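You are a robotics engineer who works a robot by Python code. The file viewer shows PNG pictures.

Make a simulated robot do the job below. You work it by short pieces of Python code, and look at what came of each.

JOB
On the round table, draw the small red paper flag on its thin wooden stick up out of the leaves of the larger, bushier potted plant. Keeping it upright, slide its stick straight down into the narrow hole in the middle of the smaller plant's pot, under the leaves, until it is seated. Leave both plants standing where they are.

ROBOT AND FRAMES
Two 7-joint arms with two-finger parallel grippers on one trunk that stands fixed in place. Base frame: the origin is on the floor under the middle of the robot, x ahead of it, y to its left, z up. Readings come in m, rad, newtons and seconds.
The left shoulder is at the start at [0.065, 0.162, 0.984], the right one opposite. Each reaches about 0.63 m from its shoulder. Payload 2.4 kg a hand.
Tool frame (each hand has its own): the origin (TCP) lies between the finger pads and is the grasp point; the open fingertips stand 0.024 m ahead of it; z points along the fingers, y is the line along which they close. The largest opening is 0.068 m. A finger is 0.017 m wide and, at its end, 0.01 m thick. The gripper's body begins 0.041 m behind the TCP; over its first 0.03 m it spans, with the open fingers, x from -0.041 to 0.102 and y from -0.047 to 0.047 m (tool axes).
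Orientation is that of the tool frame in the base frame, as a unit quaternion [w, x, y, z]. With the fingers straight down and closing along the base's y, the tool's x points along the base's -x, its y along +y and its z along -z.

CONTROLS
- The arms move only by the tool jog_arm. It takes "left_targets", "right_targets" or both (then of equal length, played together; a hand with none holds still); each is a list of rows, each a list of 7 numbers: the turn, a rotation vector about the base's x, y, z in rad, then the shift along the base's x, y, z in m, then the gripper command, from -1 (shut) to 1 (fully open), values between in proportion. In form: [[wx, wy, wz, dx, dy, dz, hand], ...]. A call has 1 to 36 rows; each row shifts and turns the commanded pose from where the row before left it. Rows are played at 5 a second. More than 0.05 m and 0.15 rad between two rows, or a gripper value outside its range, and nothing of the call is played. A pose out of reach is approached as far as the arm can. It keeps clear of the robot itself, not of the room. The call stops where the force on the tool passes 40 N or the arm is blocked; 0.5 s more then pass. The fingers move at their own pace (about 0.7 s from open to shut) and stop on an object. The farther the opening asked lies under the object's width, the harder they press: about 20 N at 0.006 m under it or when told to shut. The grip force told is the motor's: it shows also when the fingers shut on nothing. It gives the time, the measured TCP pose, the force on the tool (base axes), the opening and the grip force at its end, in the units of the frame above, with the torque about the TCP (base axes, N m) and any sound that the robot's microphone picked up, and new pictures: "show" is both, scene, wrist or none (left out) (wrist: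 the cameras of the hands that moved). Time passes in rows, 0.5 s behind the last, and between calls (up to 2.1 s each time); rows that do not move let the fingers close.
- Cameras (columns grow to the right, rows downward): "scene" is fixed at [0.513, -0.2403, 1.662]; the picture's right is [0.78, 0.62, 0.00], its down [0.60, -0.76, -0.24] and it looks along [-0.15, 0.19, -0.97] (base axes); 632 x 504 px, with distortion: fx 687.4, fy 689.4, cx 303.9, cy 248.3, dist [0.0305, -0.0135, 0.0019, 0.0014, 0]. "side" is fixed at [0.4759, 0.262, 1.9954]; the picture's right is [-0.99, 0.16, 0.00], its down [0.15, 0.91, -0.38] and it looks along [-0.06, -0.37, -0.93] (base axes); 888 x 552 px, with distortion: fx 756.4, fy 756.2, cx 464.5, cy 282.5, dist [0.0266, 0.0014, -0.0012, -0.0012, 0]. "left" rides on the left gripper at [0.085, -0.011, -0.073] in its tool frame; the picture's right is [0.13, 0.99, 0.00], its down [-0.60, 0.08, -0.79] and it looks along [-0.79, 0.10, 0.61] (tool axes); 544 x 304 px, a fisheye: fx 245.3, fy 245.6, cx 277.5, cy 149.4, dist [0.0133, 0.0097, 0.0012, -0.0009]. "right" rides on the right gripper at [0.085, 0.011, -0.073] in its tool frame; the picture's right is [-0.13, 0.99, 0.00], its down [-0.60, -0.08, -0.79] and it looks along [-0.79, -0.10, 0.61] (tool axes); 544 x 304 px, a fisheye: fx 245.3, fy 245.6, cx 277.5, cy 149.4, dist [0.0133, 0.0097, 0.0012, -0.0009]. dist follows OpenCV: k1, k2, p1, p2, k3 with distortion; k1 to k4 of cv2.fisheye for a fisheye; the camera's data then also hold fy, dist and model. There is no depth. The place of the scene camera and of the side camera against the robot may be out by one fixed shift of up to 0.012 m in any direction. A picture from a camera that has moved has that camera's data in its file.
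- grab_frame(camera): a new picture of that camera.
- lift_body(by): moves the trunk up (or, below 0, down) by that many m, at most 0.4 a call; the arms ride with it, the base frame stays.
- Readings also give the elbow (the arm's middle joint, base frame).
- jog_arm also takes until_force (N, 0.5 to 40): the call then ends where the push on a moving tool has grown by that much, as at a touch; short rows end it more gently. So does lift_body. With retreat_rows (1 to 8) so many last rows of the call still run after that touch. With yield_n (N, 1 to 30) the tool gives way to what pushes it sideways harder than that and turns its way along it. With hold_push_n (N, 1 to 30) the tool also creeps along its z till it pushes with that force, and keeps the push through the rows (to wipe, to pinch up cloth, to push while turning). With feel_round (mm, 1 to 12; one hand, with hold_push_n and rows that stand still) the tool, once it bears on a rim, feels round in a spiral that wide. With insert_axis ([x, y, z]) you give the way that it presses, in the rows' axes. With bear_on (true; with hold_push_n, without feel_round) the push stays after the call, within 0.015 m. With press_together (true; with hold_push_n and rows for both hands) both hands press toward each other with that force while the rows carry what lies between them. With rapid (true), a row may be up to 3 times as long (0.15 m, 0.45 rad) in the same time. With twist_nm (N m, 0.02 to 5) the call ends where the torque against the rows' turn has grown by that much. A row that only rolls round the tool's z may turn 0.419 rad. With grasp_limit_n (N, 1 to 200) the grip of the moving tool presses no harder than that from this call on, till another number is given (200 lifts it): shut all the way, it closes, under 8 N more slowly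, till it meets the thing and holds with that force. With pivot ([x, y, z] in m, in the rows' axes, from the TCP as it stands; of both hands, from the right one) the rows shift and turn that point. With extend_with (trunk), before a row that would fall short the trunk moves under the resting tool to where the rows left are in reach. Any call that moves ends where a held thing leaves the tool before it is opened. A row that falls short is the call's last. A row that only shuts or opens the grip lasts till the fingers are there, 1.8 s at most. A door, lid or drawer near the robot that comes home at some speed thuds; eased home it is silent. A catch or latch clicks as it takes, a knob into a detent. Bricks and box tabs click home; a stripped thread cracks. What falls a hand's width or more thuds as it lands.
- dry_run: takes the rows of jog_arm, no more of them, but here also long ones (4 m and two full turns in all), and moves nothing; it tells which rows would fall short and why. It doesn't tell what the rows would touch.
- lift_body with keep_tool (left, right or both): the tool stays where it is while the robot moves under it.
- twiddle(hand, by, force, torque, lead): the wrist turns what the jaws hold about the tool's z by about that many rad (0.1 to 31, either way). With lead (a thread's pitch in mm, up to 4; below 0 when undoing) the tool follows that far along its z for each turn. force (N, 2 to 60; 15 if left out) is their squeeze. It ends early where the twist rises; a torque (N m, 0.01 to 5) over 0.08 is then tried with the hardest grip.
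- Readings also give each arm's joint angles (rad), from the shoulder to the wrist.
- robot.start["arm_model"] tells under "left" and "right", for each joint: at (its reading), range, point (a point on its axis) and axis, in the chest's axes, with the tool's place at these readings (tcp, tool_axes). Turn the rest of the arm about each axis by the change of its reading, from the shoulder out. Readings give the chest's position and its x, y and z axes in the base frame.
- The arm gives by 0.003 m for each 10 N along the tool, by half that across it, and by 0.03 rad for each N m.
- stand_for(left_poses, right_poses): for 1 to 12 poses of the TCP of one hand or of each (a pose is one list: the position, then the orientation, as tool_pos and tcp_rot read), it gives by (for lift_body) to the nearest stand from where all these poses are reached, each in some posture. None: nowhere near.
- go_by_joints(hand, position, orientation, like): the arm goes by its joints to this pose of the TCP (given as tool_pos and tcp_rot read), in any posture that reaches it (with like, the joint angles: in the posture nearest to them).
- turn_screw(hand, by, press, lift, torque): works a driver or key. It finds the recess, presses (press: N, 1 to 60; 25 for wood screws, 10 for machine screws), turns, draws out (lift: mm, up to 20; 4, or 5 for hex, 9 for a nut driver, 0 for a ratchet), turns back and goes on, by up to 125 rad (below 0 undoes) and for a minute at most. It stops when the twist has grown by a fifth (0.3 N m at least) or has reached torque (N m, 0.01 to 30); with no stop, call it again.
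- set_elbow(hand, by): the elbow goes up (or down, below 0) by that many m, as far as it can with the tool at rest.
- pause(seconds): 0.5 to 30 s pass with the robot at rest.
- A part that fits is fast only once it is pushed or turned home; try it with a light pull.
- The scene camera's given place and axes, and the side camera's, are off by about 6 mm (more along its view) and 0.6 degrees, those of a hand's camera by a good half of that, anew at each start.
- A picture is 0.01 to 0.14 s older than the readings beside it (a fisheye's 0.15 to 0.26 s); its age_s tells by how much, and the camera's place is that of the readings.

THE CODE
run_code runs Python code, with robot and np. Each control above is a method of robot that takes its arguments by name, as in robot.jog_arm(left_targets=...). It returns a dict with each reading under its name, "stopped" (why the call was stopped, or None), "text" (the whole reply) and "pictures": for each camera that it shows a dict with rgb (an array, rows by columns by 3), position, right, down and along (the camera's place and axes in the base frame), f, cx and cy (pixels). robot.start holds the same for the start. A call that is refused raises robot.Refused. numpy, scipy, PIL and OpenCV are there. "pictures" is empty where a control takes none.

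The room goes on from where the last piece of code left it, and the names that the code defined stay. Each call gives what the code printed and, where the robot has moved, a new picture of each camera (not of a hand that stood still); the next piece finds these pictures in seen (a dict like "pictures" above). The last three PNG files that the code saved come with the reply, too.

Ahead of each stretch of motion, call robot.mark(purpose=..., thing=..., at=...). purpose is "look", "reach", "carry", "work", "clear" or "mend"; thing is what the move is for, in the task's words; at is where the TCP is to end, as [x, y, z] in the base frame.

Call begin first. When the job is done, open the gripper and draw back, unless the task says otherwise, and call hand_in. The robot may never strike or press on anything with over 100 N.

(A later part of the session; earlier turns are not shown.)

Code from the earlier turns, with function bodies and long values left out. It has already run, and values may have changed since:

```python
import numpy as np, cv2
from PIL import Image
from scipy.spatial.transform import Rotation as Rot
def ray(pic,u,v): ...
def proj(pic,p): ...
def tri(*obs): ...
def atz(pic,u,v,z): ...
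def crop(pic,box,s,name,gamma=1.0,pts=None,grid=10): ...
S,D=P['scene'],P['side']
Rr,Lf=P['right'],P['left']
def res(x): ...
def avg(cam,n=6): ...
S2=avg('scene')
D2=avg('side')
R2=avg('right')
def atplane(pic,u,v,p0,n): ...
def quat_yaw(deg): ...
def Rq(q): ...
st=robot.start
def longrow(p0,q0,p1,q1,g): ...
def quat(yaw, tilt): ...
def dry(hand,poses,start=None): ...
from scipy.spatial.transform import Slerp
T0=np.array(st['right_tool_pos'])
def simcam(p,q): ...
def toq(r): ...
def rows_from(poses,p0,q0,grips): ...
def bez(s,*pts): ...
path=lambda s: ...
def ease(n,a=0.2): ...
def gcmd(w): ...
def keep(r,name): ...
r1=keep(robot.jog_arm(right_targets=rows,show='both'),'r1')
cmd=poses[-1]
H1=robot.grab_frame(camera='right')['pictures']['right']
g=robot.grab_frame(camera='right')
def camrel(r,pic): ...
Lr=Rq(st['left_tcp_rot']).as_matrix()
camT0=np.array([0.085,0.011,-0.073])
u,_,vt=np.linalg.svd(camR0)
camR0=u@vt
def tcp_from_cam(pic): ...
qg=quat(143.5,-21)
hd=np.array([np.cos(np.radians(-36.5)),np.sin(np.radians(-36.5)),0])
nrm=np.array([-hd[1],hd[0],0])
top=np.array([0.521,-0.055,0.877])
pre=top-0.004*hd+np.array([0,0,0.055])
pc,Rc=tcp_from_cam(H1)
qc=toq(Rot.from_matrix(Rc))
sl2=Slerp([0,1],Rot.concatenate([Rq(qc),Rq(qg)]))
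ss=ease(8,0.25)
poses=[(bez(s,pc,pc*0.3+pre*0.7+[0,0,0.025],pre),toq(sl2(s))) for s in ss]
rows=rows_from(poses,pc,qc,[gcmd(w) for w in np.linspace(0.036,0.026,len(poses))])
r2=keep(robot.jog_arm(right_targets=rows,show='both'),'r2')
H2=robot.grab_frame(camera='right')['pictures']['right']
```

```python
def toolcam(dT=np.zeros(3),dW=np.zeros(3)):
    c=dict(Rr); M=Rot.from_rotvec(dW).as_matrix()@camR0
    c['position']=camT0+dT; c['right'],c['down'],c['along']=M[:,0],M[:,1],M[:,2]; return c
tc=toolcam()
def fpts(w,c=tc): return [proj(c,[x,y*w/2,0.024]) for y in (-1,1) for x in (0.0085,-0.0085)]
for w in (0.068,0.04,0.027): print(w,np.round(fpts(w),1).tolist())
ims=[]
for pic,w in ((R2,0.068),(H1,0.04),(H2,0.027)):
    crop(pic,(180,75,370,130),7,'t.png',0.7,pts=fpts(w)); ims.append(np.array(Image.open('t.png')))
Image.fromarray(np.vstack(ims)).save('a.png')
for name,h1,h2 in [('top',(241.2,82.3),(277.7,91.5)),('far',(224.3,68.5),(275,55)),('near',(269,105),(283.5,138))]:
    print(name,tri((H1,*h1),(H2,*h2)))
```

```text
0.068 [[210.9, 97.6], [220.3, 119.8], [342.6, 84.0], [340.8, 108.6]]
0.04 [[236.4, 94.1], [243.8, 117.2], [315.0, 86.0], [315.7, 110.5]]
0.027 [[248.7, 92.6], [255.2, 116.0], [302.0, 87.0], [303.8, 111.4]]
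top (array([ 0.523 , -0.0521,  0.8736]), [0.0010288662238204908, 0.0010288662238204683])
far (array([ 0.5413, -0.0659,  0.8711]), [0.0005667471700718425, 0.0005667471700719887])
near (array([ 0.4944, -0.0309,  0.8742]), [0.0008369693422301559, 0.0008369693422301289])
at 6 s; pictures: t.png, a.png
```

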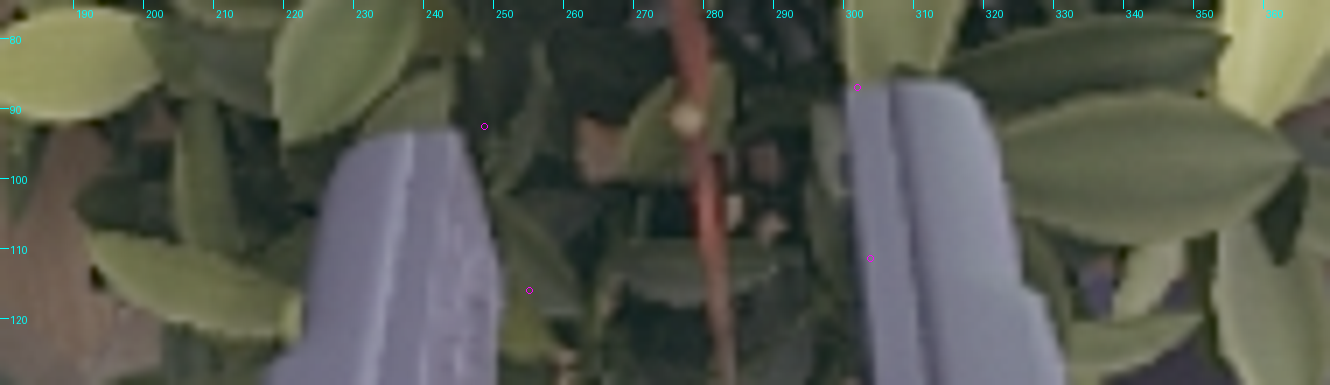

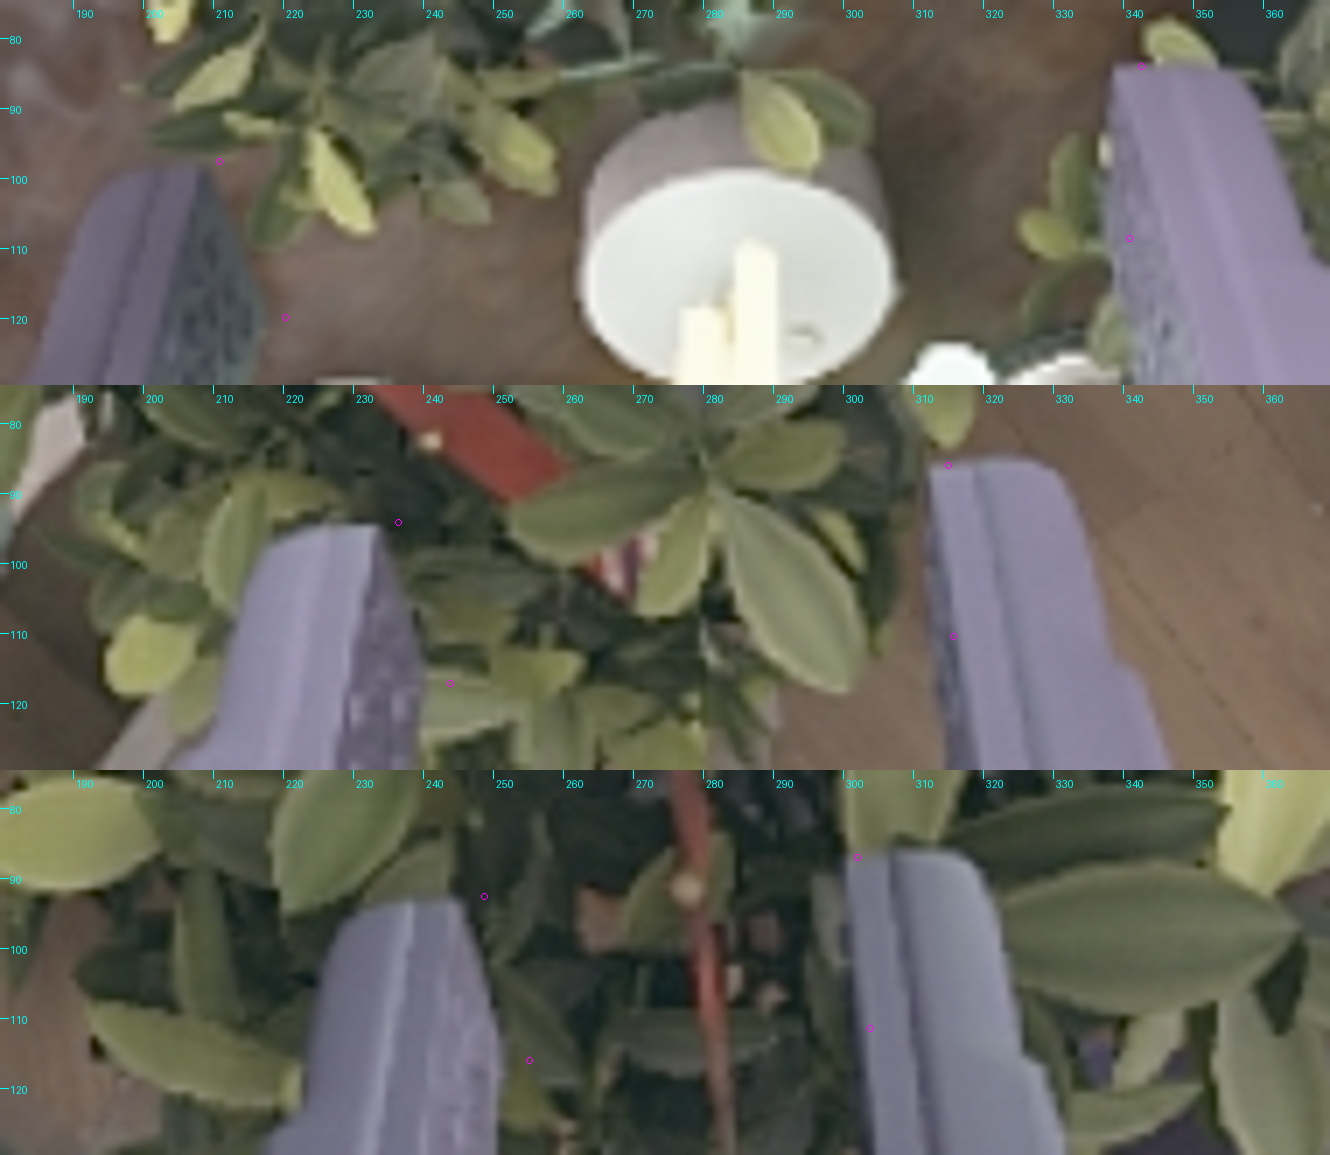

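```python
dT=np.array([0,0.0011,0]); 
# rest of the shift as a turn about the picture's down axis
dW=camR0[:,1]*np.radians(0.25)
tc2=toolcam(dT,dW)
for w in (0.068,0.04,0.027): print(w,np.round(fpts(w,tc2),1).tolist())
def fixcam(pic,pos=None):
    p,R=tcp_from_cam(pic)
    if pos is not None: p=pos
    c=dict(pic); c['position']=p+R@tc2['position']; c['right']=R@tc2['right']; c['down']=R@tc2['down']; c['along']=R@tc2['along']; return c
p1=(tcp_from_cam(H1)[0]+np.array(r1['right_tool_pos']))/2; p2=(tcp_from_cam(H2)[0]+np.array(r2['right_tool_pos']))/2
F1,F2=fixcam(H1,p1),fixcam(H2,p2); R2m=tcp_from_cam(H2)[1]
print(p2)
for name,h1,h2 in [('top',(241.2,82.3),(277.7,91.5)),('far',(224.3,68.5),(275,55)),('near',(269,105),(283.5,138))]:
    p,e=tri((F1,*h1),(F2,*h2)); q=atz(F2,*h2,p[2]); print(name,p,e,'rel: along %.4f lat %.4f dz %.4f'%((q-p2)@hd,(q-p2)@nrm,(q-p2)[2]),R2m.T@(q-p2))
tp=atz(F2,277.7,91.5,0.8745)
for z in (0.85,0.82,0.79,0.77): print(z,proj(F2,[tp[0],tp[1],z]))
print(R2m)
```

```text
0.068 [[207.9, 97.8], [217.4, 120.0], [339.4, 84.2], [337.8, 108.7]]
0.04 [[233.3, 94.3], [240.9, 117.4], [311.7, 86.1], [312.6, 110.6]]
0.027 [[245.6, 92.8], [252.2, 116.2], [298.8, 87.2], [300.8, 111.6]]
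[ 0.5192 -0.0524  0.9323]
top [ 0.5214 -0.0537  0.8733] [5.433809586372927e-05, 5.4338095863704724e-05] rel: along 0.0024 lat 0.0003 dz -0.0589 [-0.0187 -0.0003  0.056 ]
far [ 0.5397 -0.0676  0.8712] [0.0015887550558647218, 0.0015887550558648324] rel: along 0.0269 lat -0.0007 dz -0.0611 [0.0035 0.0008 0.0666]
near [ 0.4926 -0.0325  0.8739] [6.64856960791712e-05, 6.648569607920895e-05] rel: along -0.0332 lat 0.0002 dz -0.0584 [-0.0517 -0.0003  0.0428]
0.85 [278.9633  81.4052]
0.82 [280.154   71.9953]
0.79 [281.0687  64.8029]
0.77 [281.5685  60.8857]
[[ 0.7534 -0.5925  0.2852]
 [-0.554  -0.8056 -0.2101]
 [ 0.3543  0.0003 -0.9351]]
at 6 s; pictures: none, as the robot has not moved
```

```python
d=np.array([0,0,-0.0635])-0.0015*hd+0.0003*nrm
e=np.diff(np.r_[0,ease(8,0.25)])
rows=[[0,0,0,*(d*k),gcmd(0.026)] for k in e]
robot.mark(purpose='reach',thing='red paper flag',at=[float(x) for x in p2+d])
r3=keep(robot.jog_arm(right_targets=rows,until_force=4,show='both'),'r3')
H3=robot.grab_frame(camera='right')['pictures']['right']
print(tcp_from_cam(H3)[0])
crop(H3,(210,30,350,220),5.5,'a.png',0.7)
crop(H3,(400,0,544,160),6,'b.png',0.6)
```

```text
time_s: 7.2
left_tool_pos: [0.3166, 0.2935, 0.9472]
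left_tcp_rot: [-0.001, 0.0, 1.0, -0.001]
left_force: [-0.6, -0.4, -0.2]
left_moment: [-0.01, -0.02, 0.02]
left_grip_width: 0.0679
left_grip_force: 0.2
left_joint angles: [0.082, 2.086, 0.293, 1.92, 2.107, -1.545, 0.447]
left_elbow: [0.0976, 0.3635, 1.1091]
right_tool_pos: [0.5159, -0.0517, 0.928]
right_tcp_rot: [0.058, 0.934, -0.308, 0.171]
right_force: [-0.3, -0.1, 2.3]
right_moment: [-0.04, 0.05, 0.0]
right_grip_width: 0.026
right_grip_force: 0.2
right_joint angles: [2.121, 0.079, -1.847, 0.899, 1.644, -1.555, -1.733]
right_elbow: [0.2928, -0.1571, 1.0657]
right joints allow a turn about the tool's z of: [4.712, -1.222]
trunk travel left (down, up): [-0.202, 0.647]
chest position: [0.0498, 0.0021, 0.9891]
chest axes: [[0.9822, -0.0003, -0.188], [0.0, 1.0, -0.0017], [0.188, 0.0016, 0.9822]]
stopped in row 2 (right hand): the force on the tool changed by as much as was asked; the commanded pose now lies on the row's line, as far along as the tool got
[ 0.5181 -0.0519  0.9279]
at 7 s; pictures: scene, right, side, a.png, b.png
```

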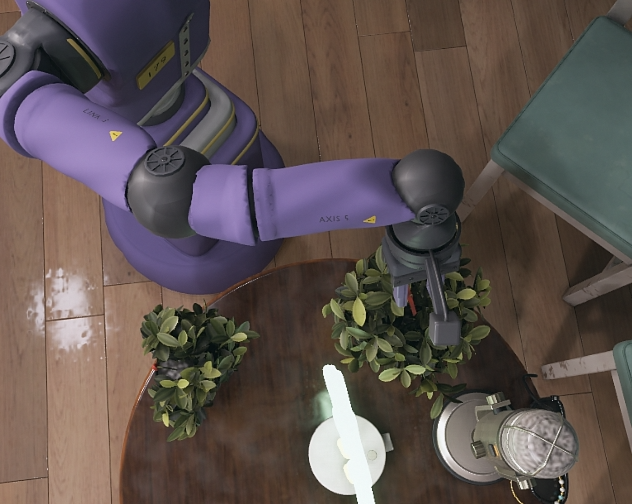

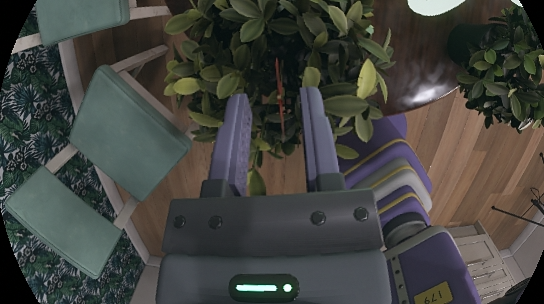

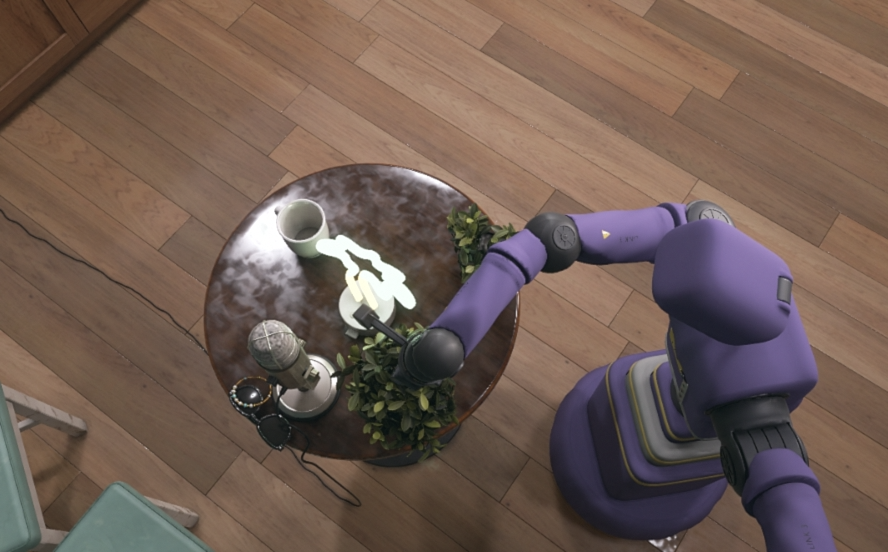

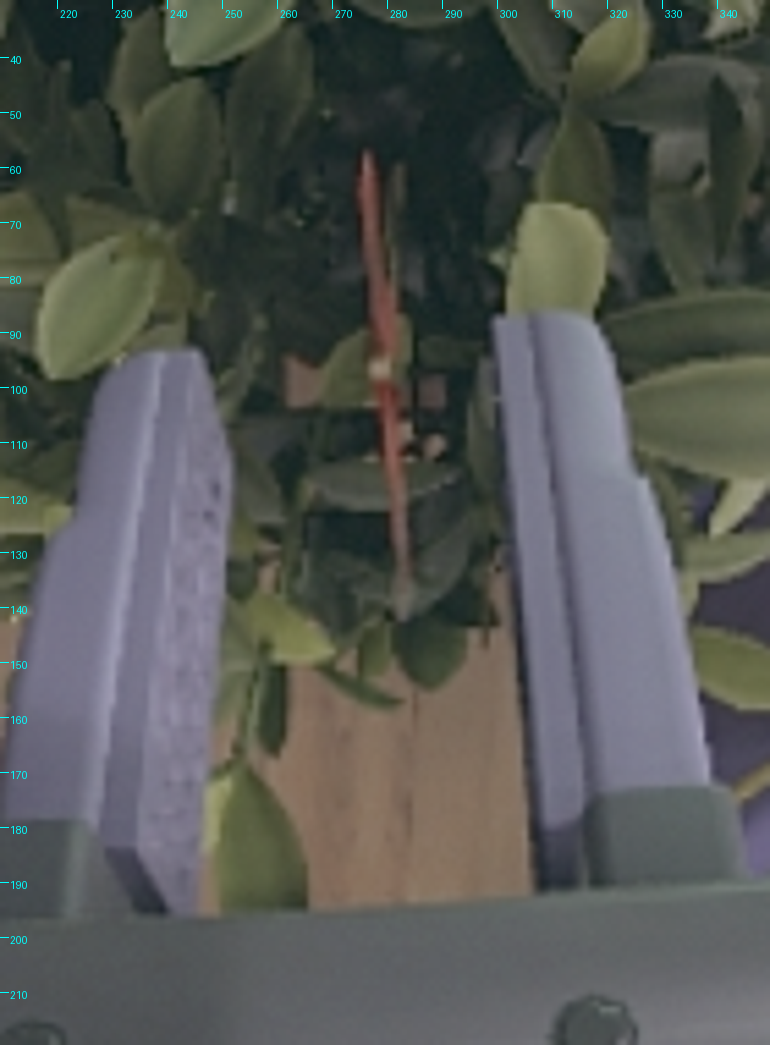

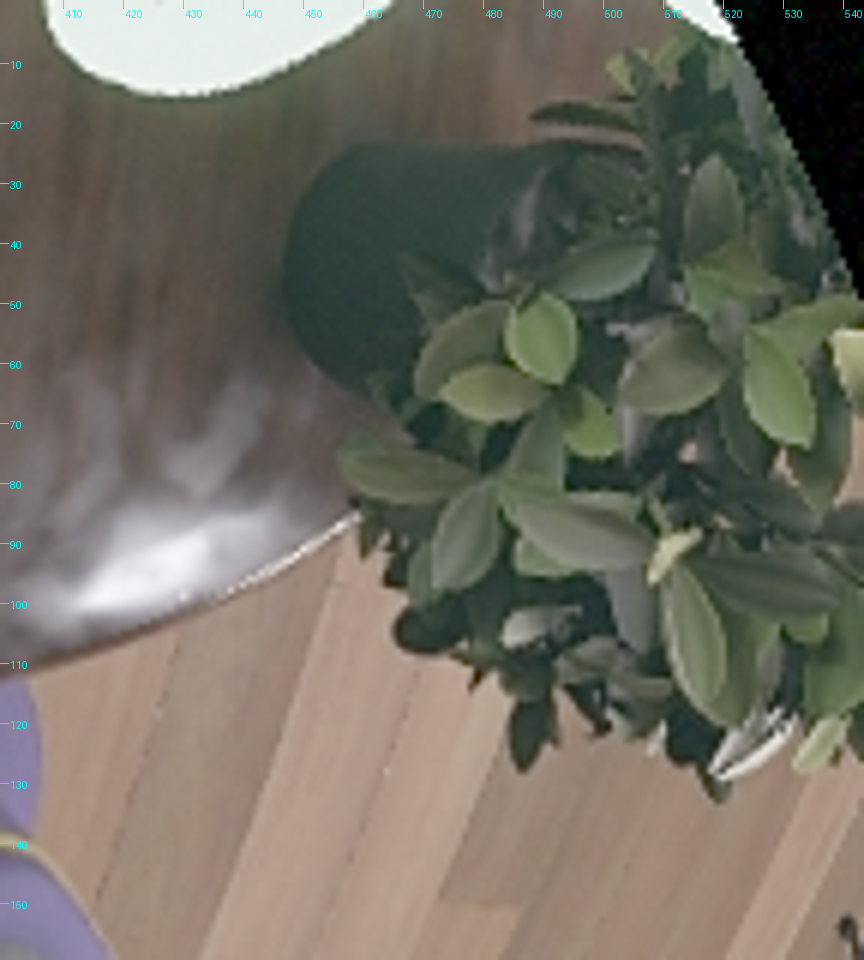

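```python
r=robot.pause(seconds=1.0); print(r['right_force'],r['right_moment'],r['right_tool_pos'],r['left_force'])
p3=(tcp_from_cam(H3)[0]+np.array(r3['right_tool_pos'])+np.array(r['right_tool_pos']))/3
F3=fixcam(H3,p3)
for name,obs in [('leafR tip',[(F1,229.5,60),(F2,308,61)]),('leafR base',[(F1,258,69.5),(F2,308,92)]),('yellow tip',[(F1,270,18),(F2,364,53.5)])]:
    p,e=tri(*obs); print(name,p,e,'along %.4f lat %.4f'%((p-p3)@hd,(p-p3)@nrm))
crop(H1,(160,0,340,170),6,'a.png',0.7)
crop(H3,(150,0,410,210),4.5,'b.png',0.7)
crop(r3['pictures']['scene'],(360,230,480,360),8,'c.png',0.7)
```

```text
[0.9, 0.0, 3.0] [-0.02, 0.02, 0.04] [0.5161, -0.0517, 0.928] [0.7, -0.1, 0.3]
leafR tip [ 0.5271 -0.0829  0.8924] [0.000902166353807647, 0.0009021663538076465] along 0.0268 lat -0.0189
leafR base [ 0.506  -0.0674  0.869 ] [0.0004214408208273258, 0.00042144082082733837] along 0.0007 lat -0.0189
yellow tip [ 0.4989 -0.1159  0.8576] [1.5487009070162105e-05, 1.5487009070195166e-05] along 0.0238 lat -0.0621
at 8 s; pictures: scene, side, a.png, b.png, c.png
```

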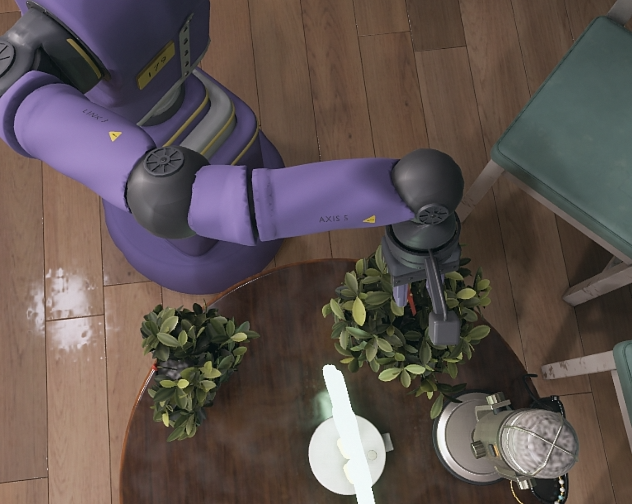

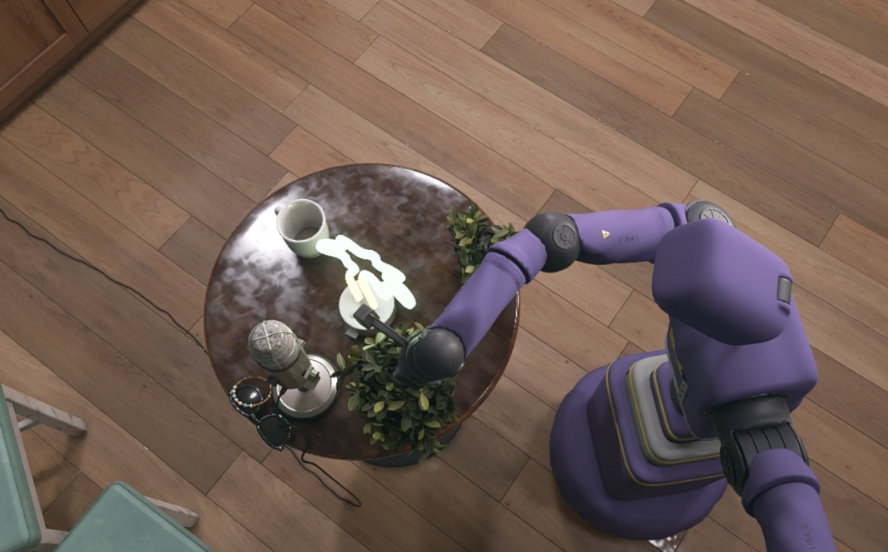

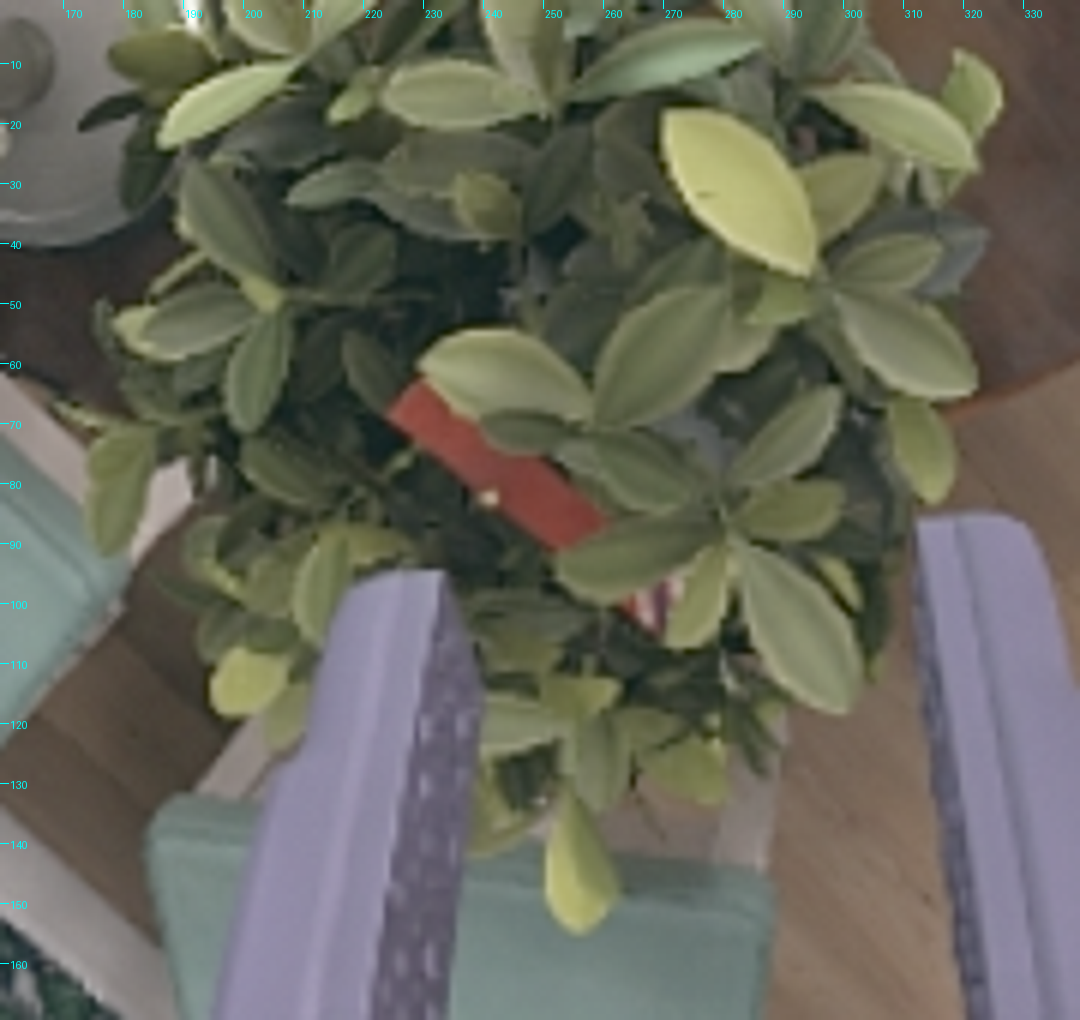

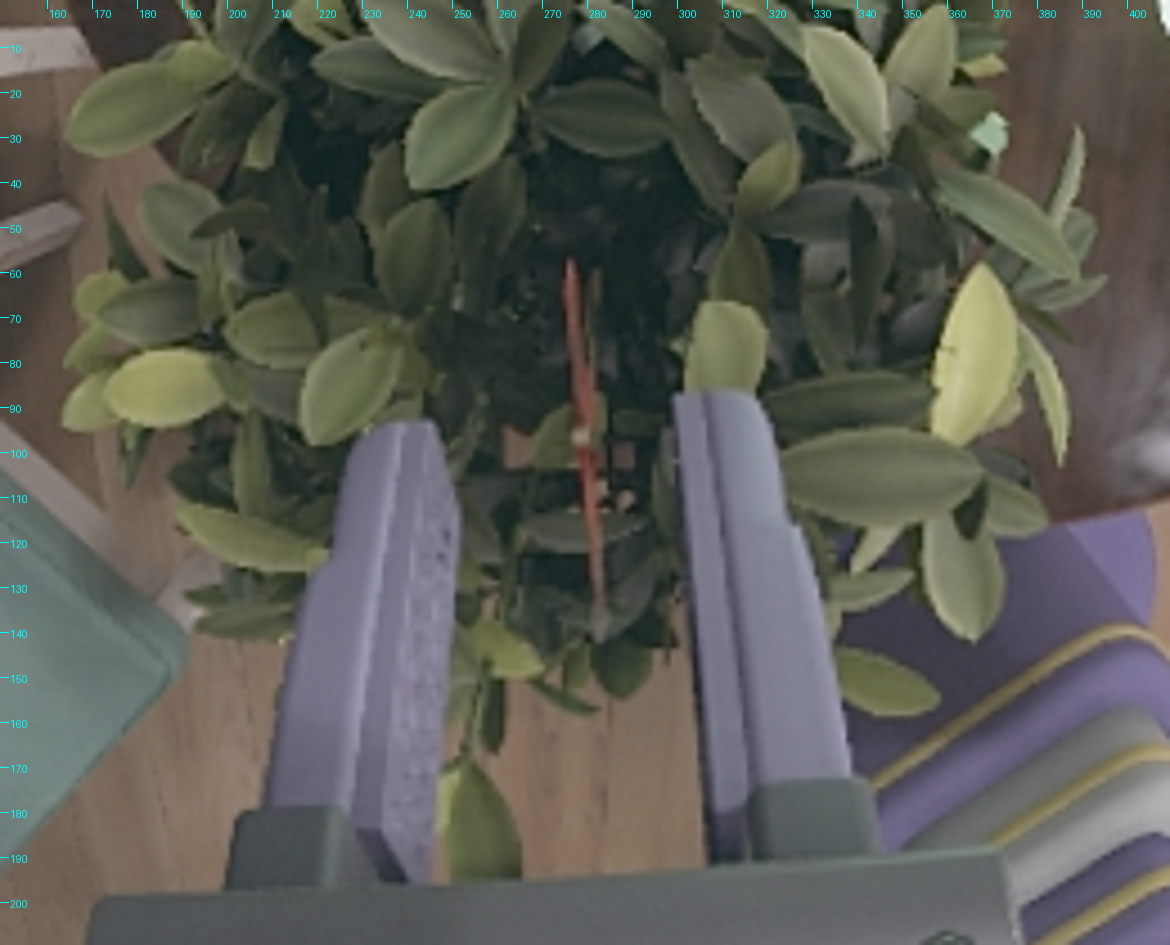

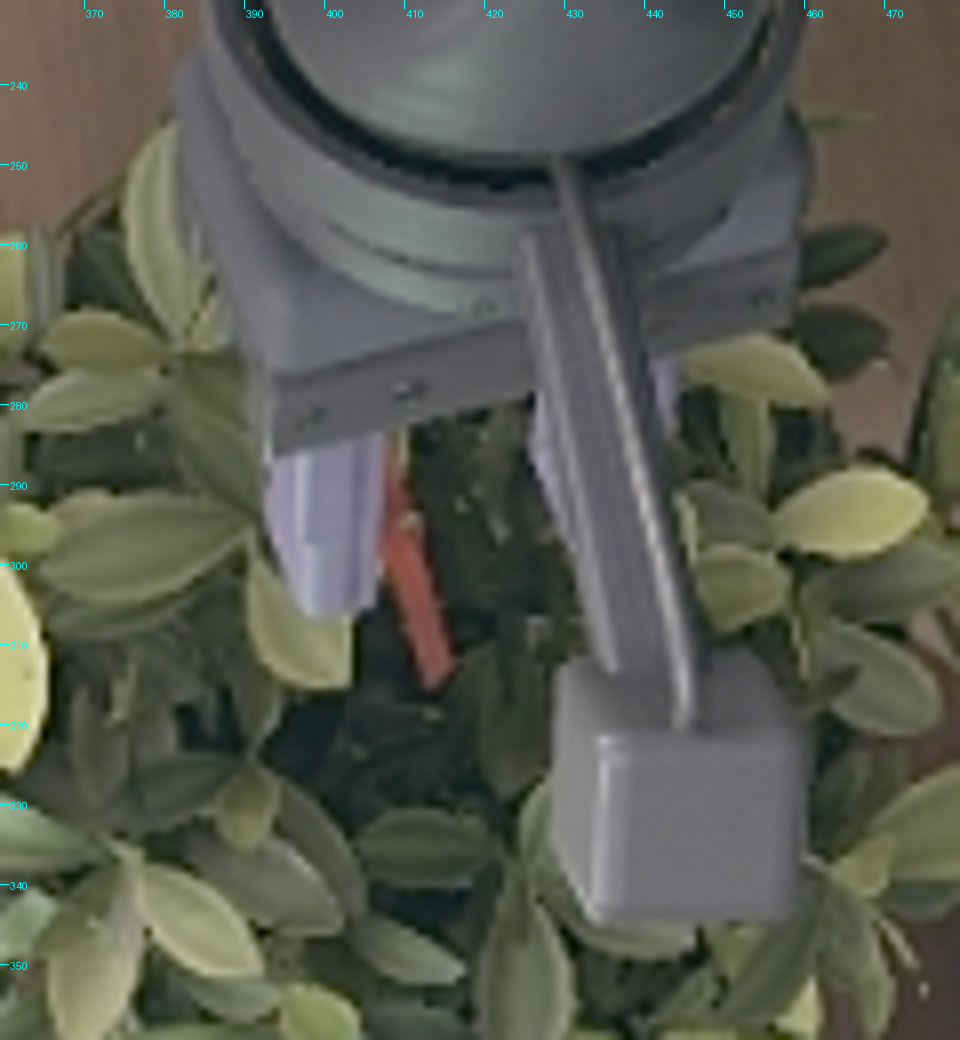

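```python
S3=avg('scene');D3=avg('side')
def shift(A,B,box):
    a=cv2.cvtColor(A['rgb'].astype(np.float32),cv2.COLOR_RGB2GRAY)[box[1]:box[3],box[0]:box[2]]
    b=cv2.cvtColor(B['rgb'].astype(np.float32),cv2.COLOR_RGB2GRAY)[box[1]:box[3],box[0]:box[2]]
    W=np.eye(2,3,dtype=np.float32)
    try: cc,W=cv2.findTransformECC(a,b,W,cv2.MOTION_TRANSLATION,(3,100,1e-5),None,1)
    except Exception as e: return None
    return W[:,2].round(2),round(cc,3)
for box in [(330,290,380,340),(375,345,430,390),(455,280,492,310),(440,350,475,380),(150,310,250,400),(310,420,390,490),(390,304,422,320)]:
    print(box,shift(S2,S3,box),shift(S2,r2['pictures']['scene'],box))
def pair(A,B,box,s,name,g=0.7):
    ims=[]
    for p in (A,B):
        crop(p,box,s,'/tmp/t.png',g); ims.append(np.array(Image.open('/tmp/t.png')))
    Image.fromarray(np.hstack(ims)).save(name)
pair(S2,S3,(380,270,435,335),12,'a.png')
pair(r2['pictures']['scene'],S3,(380,270,435,335),12,'b.png')
pair(H2,H3,(240,30,330,170),7,'c.png')
```

```text
(330, 290, 380, 340) (array([ 0.03, -0.69], dtype=float32), 0.972) (array([ 0.05, -0.01], dtype=float32), 0.985)
(375, 345, 430, 390) (array([-0.04, -0.53], dtype=float32), 0.969) (array([0.04, 0.01], dtype=float32), 0.985)
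(455, 280, 492, 310) (array([ 0.02, -0.5 ], dtype=float32), 0.942) (array([-0.  , -0.01], dtype=float32), 0.992)
(440, 350, 475, 380) (array([-0.08, -0.36], dtype=float32), 0.928) (array([0.01, 0.04], dtype=float32), 0.992)
(150, 310, 250, 400) (array([-0.  ,  0.02], dtype=float32), 0.981) (array([-0.03,  0.02], dtype=float32), 0.981)
(310, 420, 390, 490) (array([0.01, 0.07], dtype=float32), 0.999) (array([0.02, 0.08], dtype=float32), 0.999)
(390, 304, 422, 320) (array([-0.01, -0.56], dtype=float32), 0.96) (array([0.08, 0.09], dtype=float32), 0.954)
at 8 s; pictures: b.png, t.png, c.png
```

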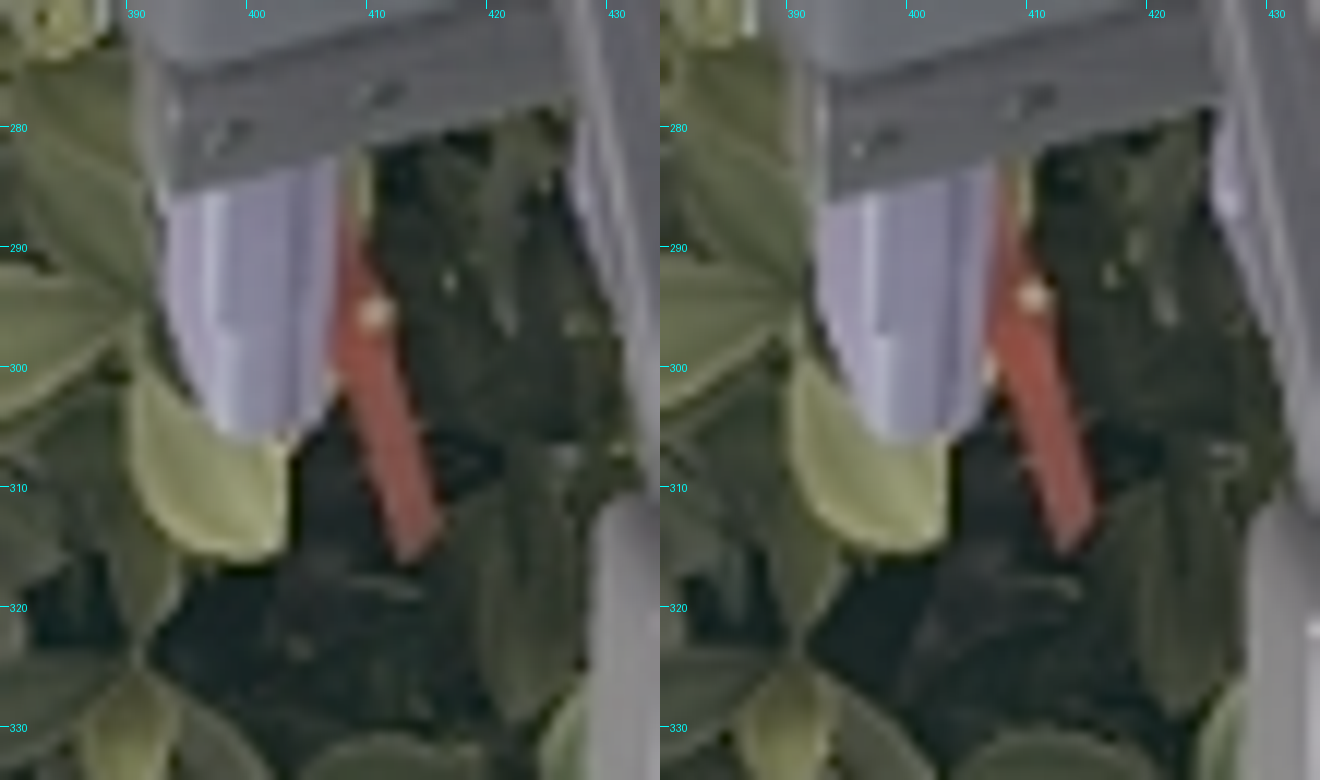

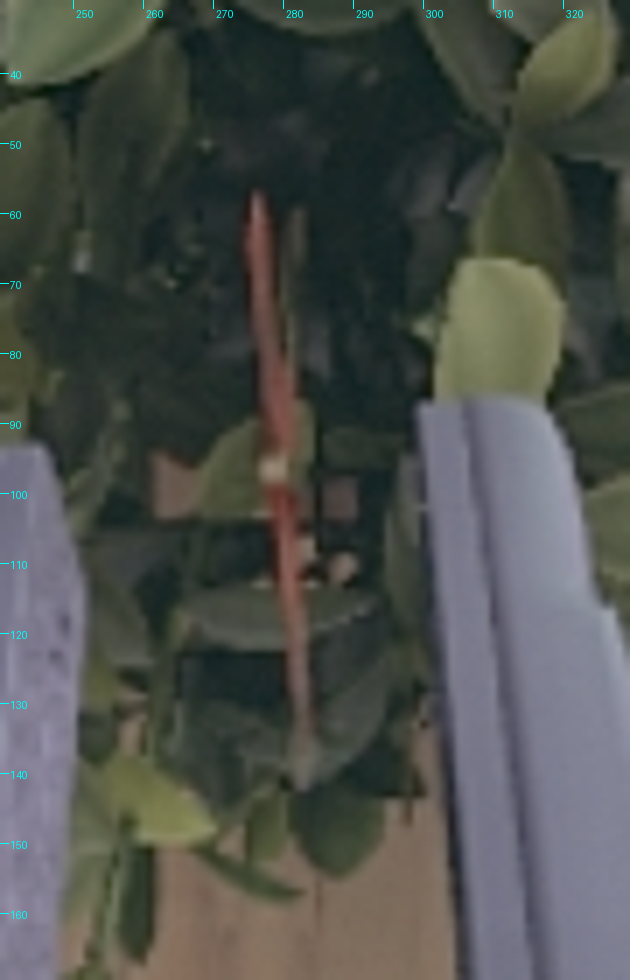

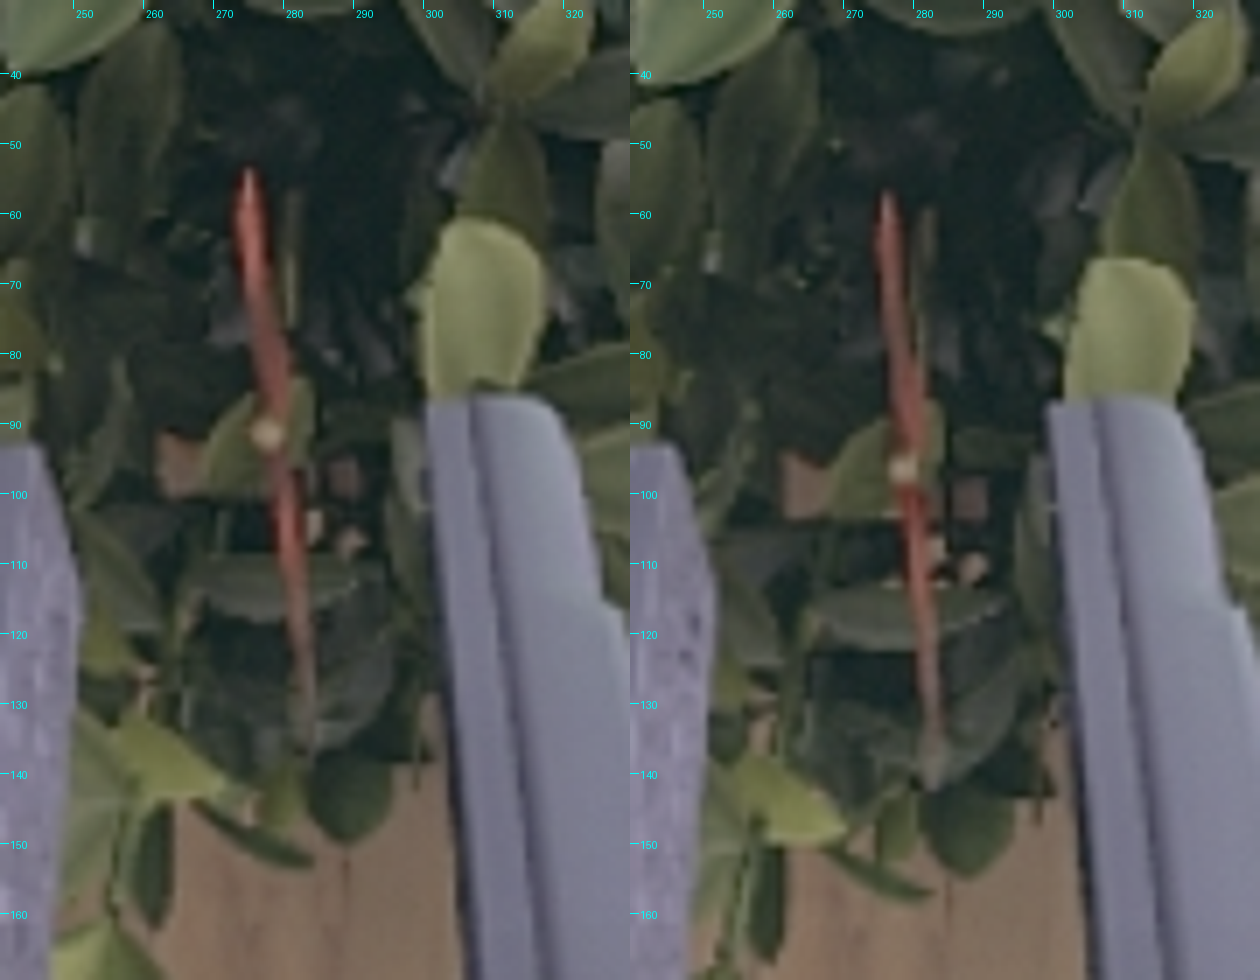

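```python
crop(S2,(360,228,470,335),10,'a.png',0.7)
crop(H1,(195,45,315,160),9,'b.png',0.7)
crop(D2,(370,325,460,425),11,'c.png',0.6)
```

```text
at 8 s; pictures: a.png, b.png, c.png
```

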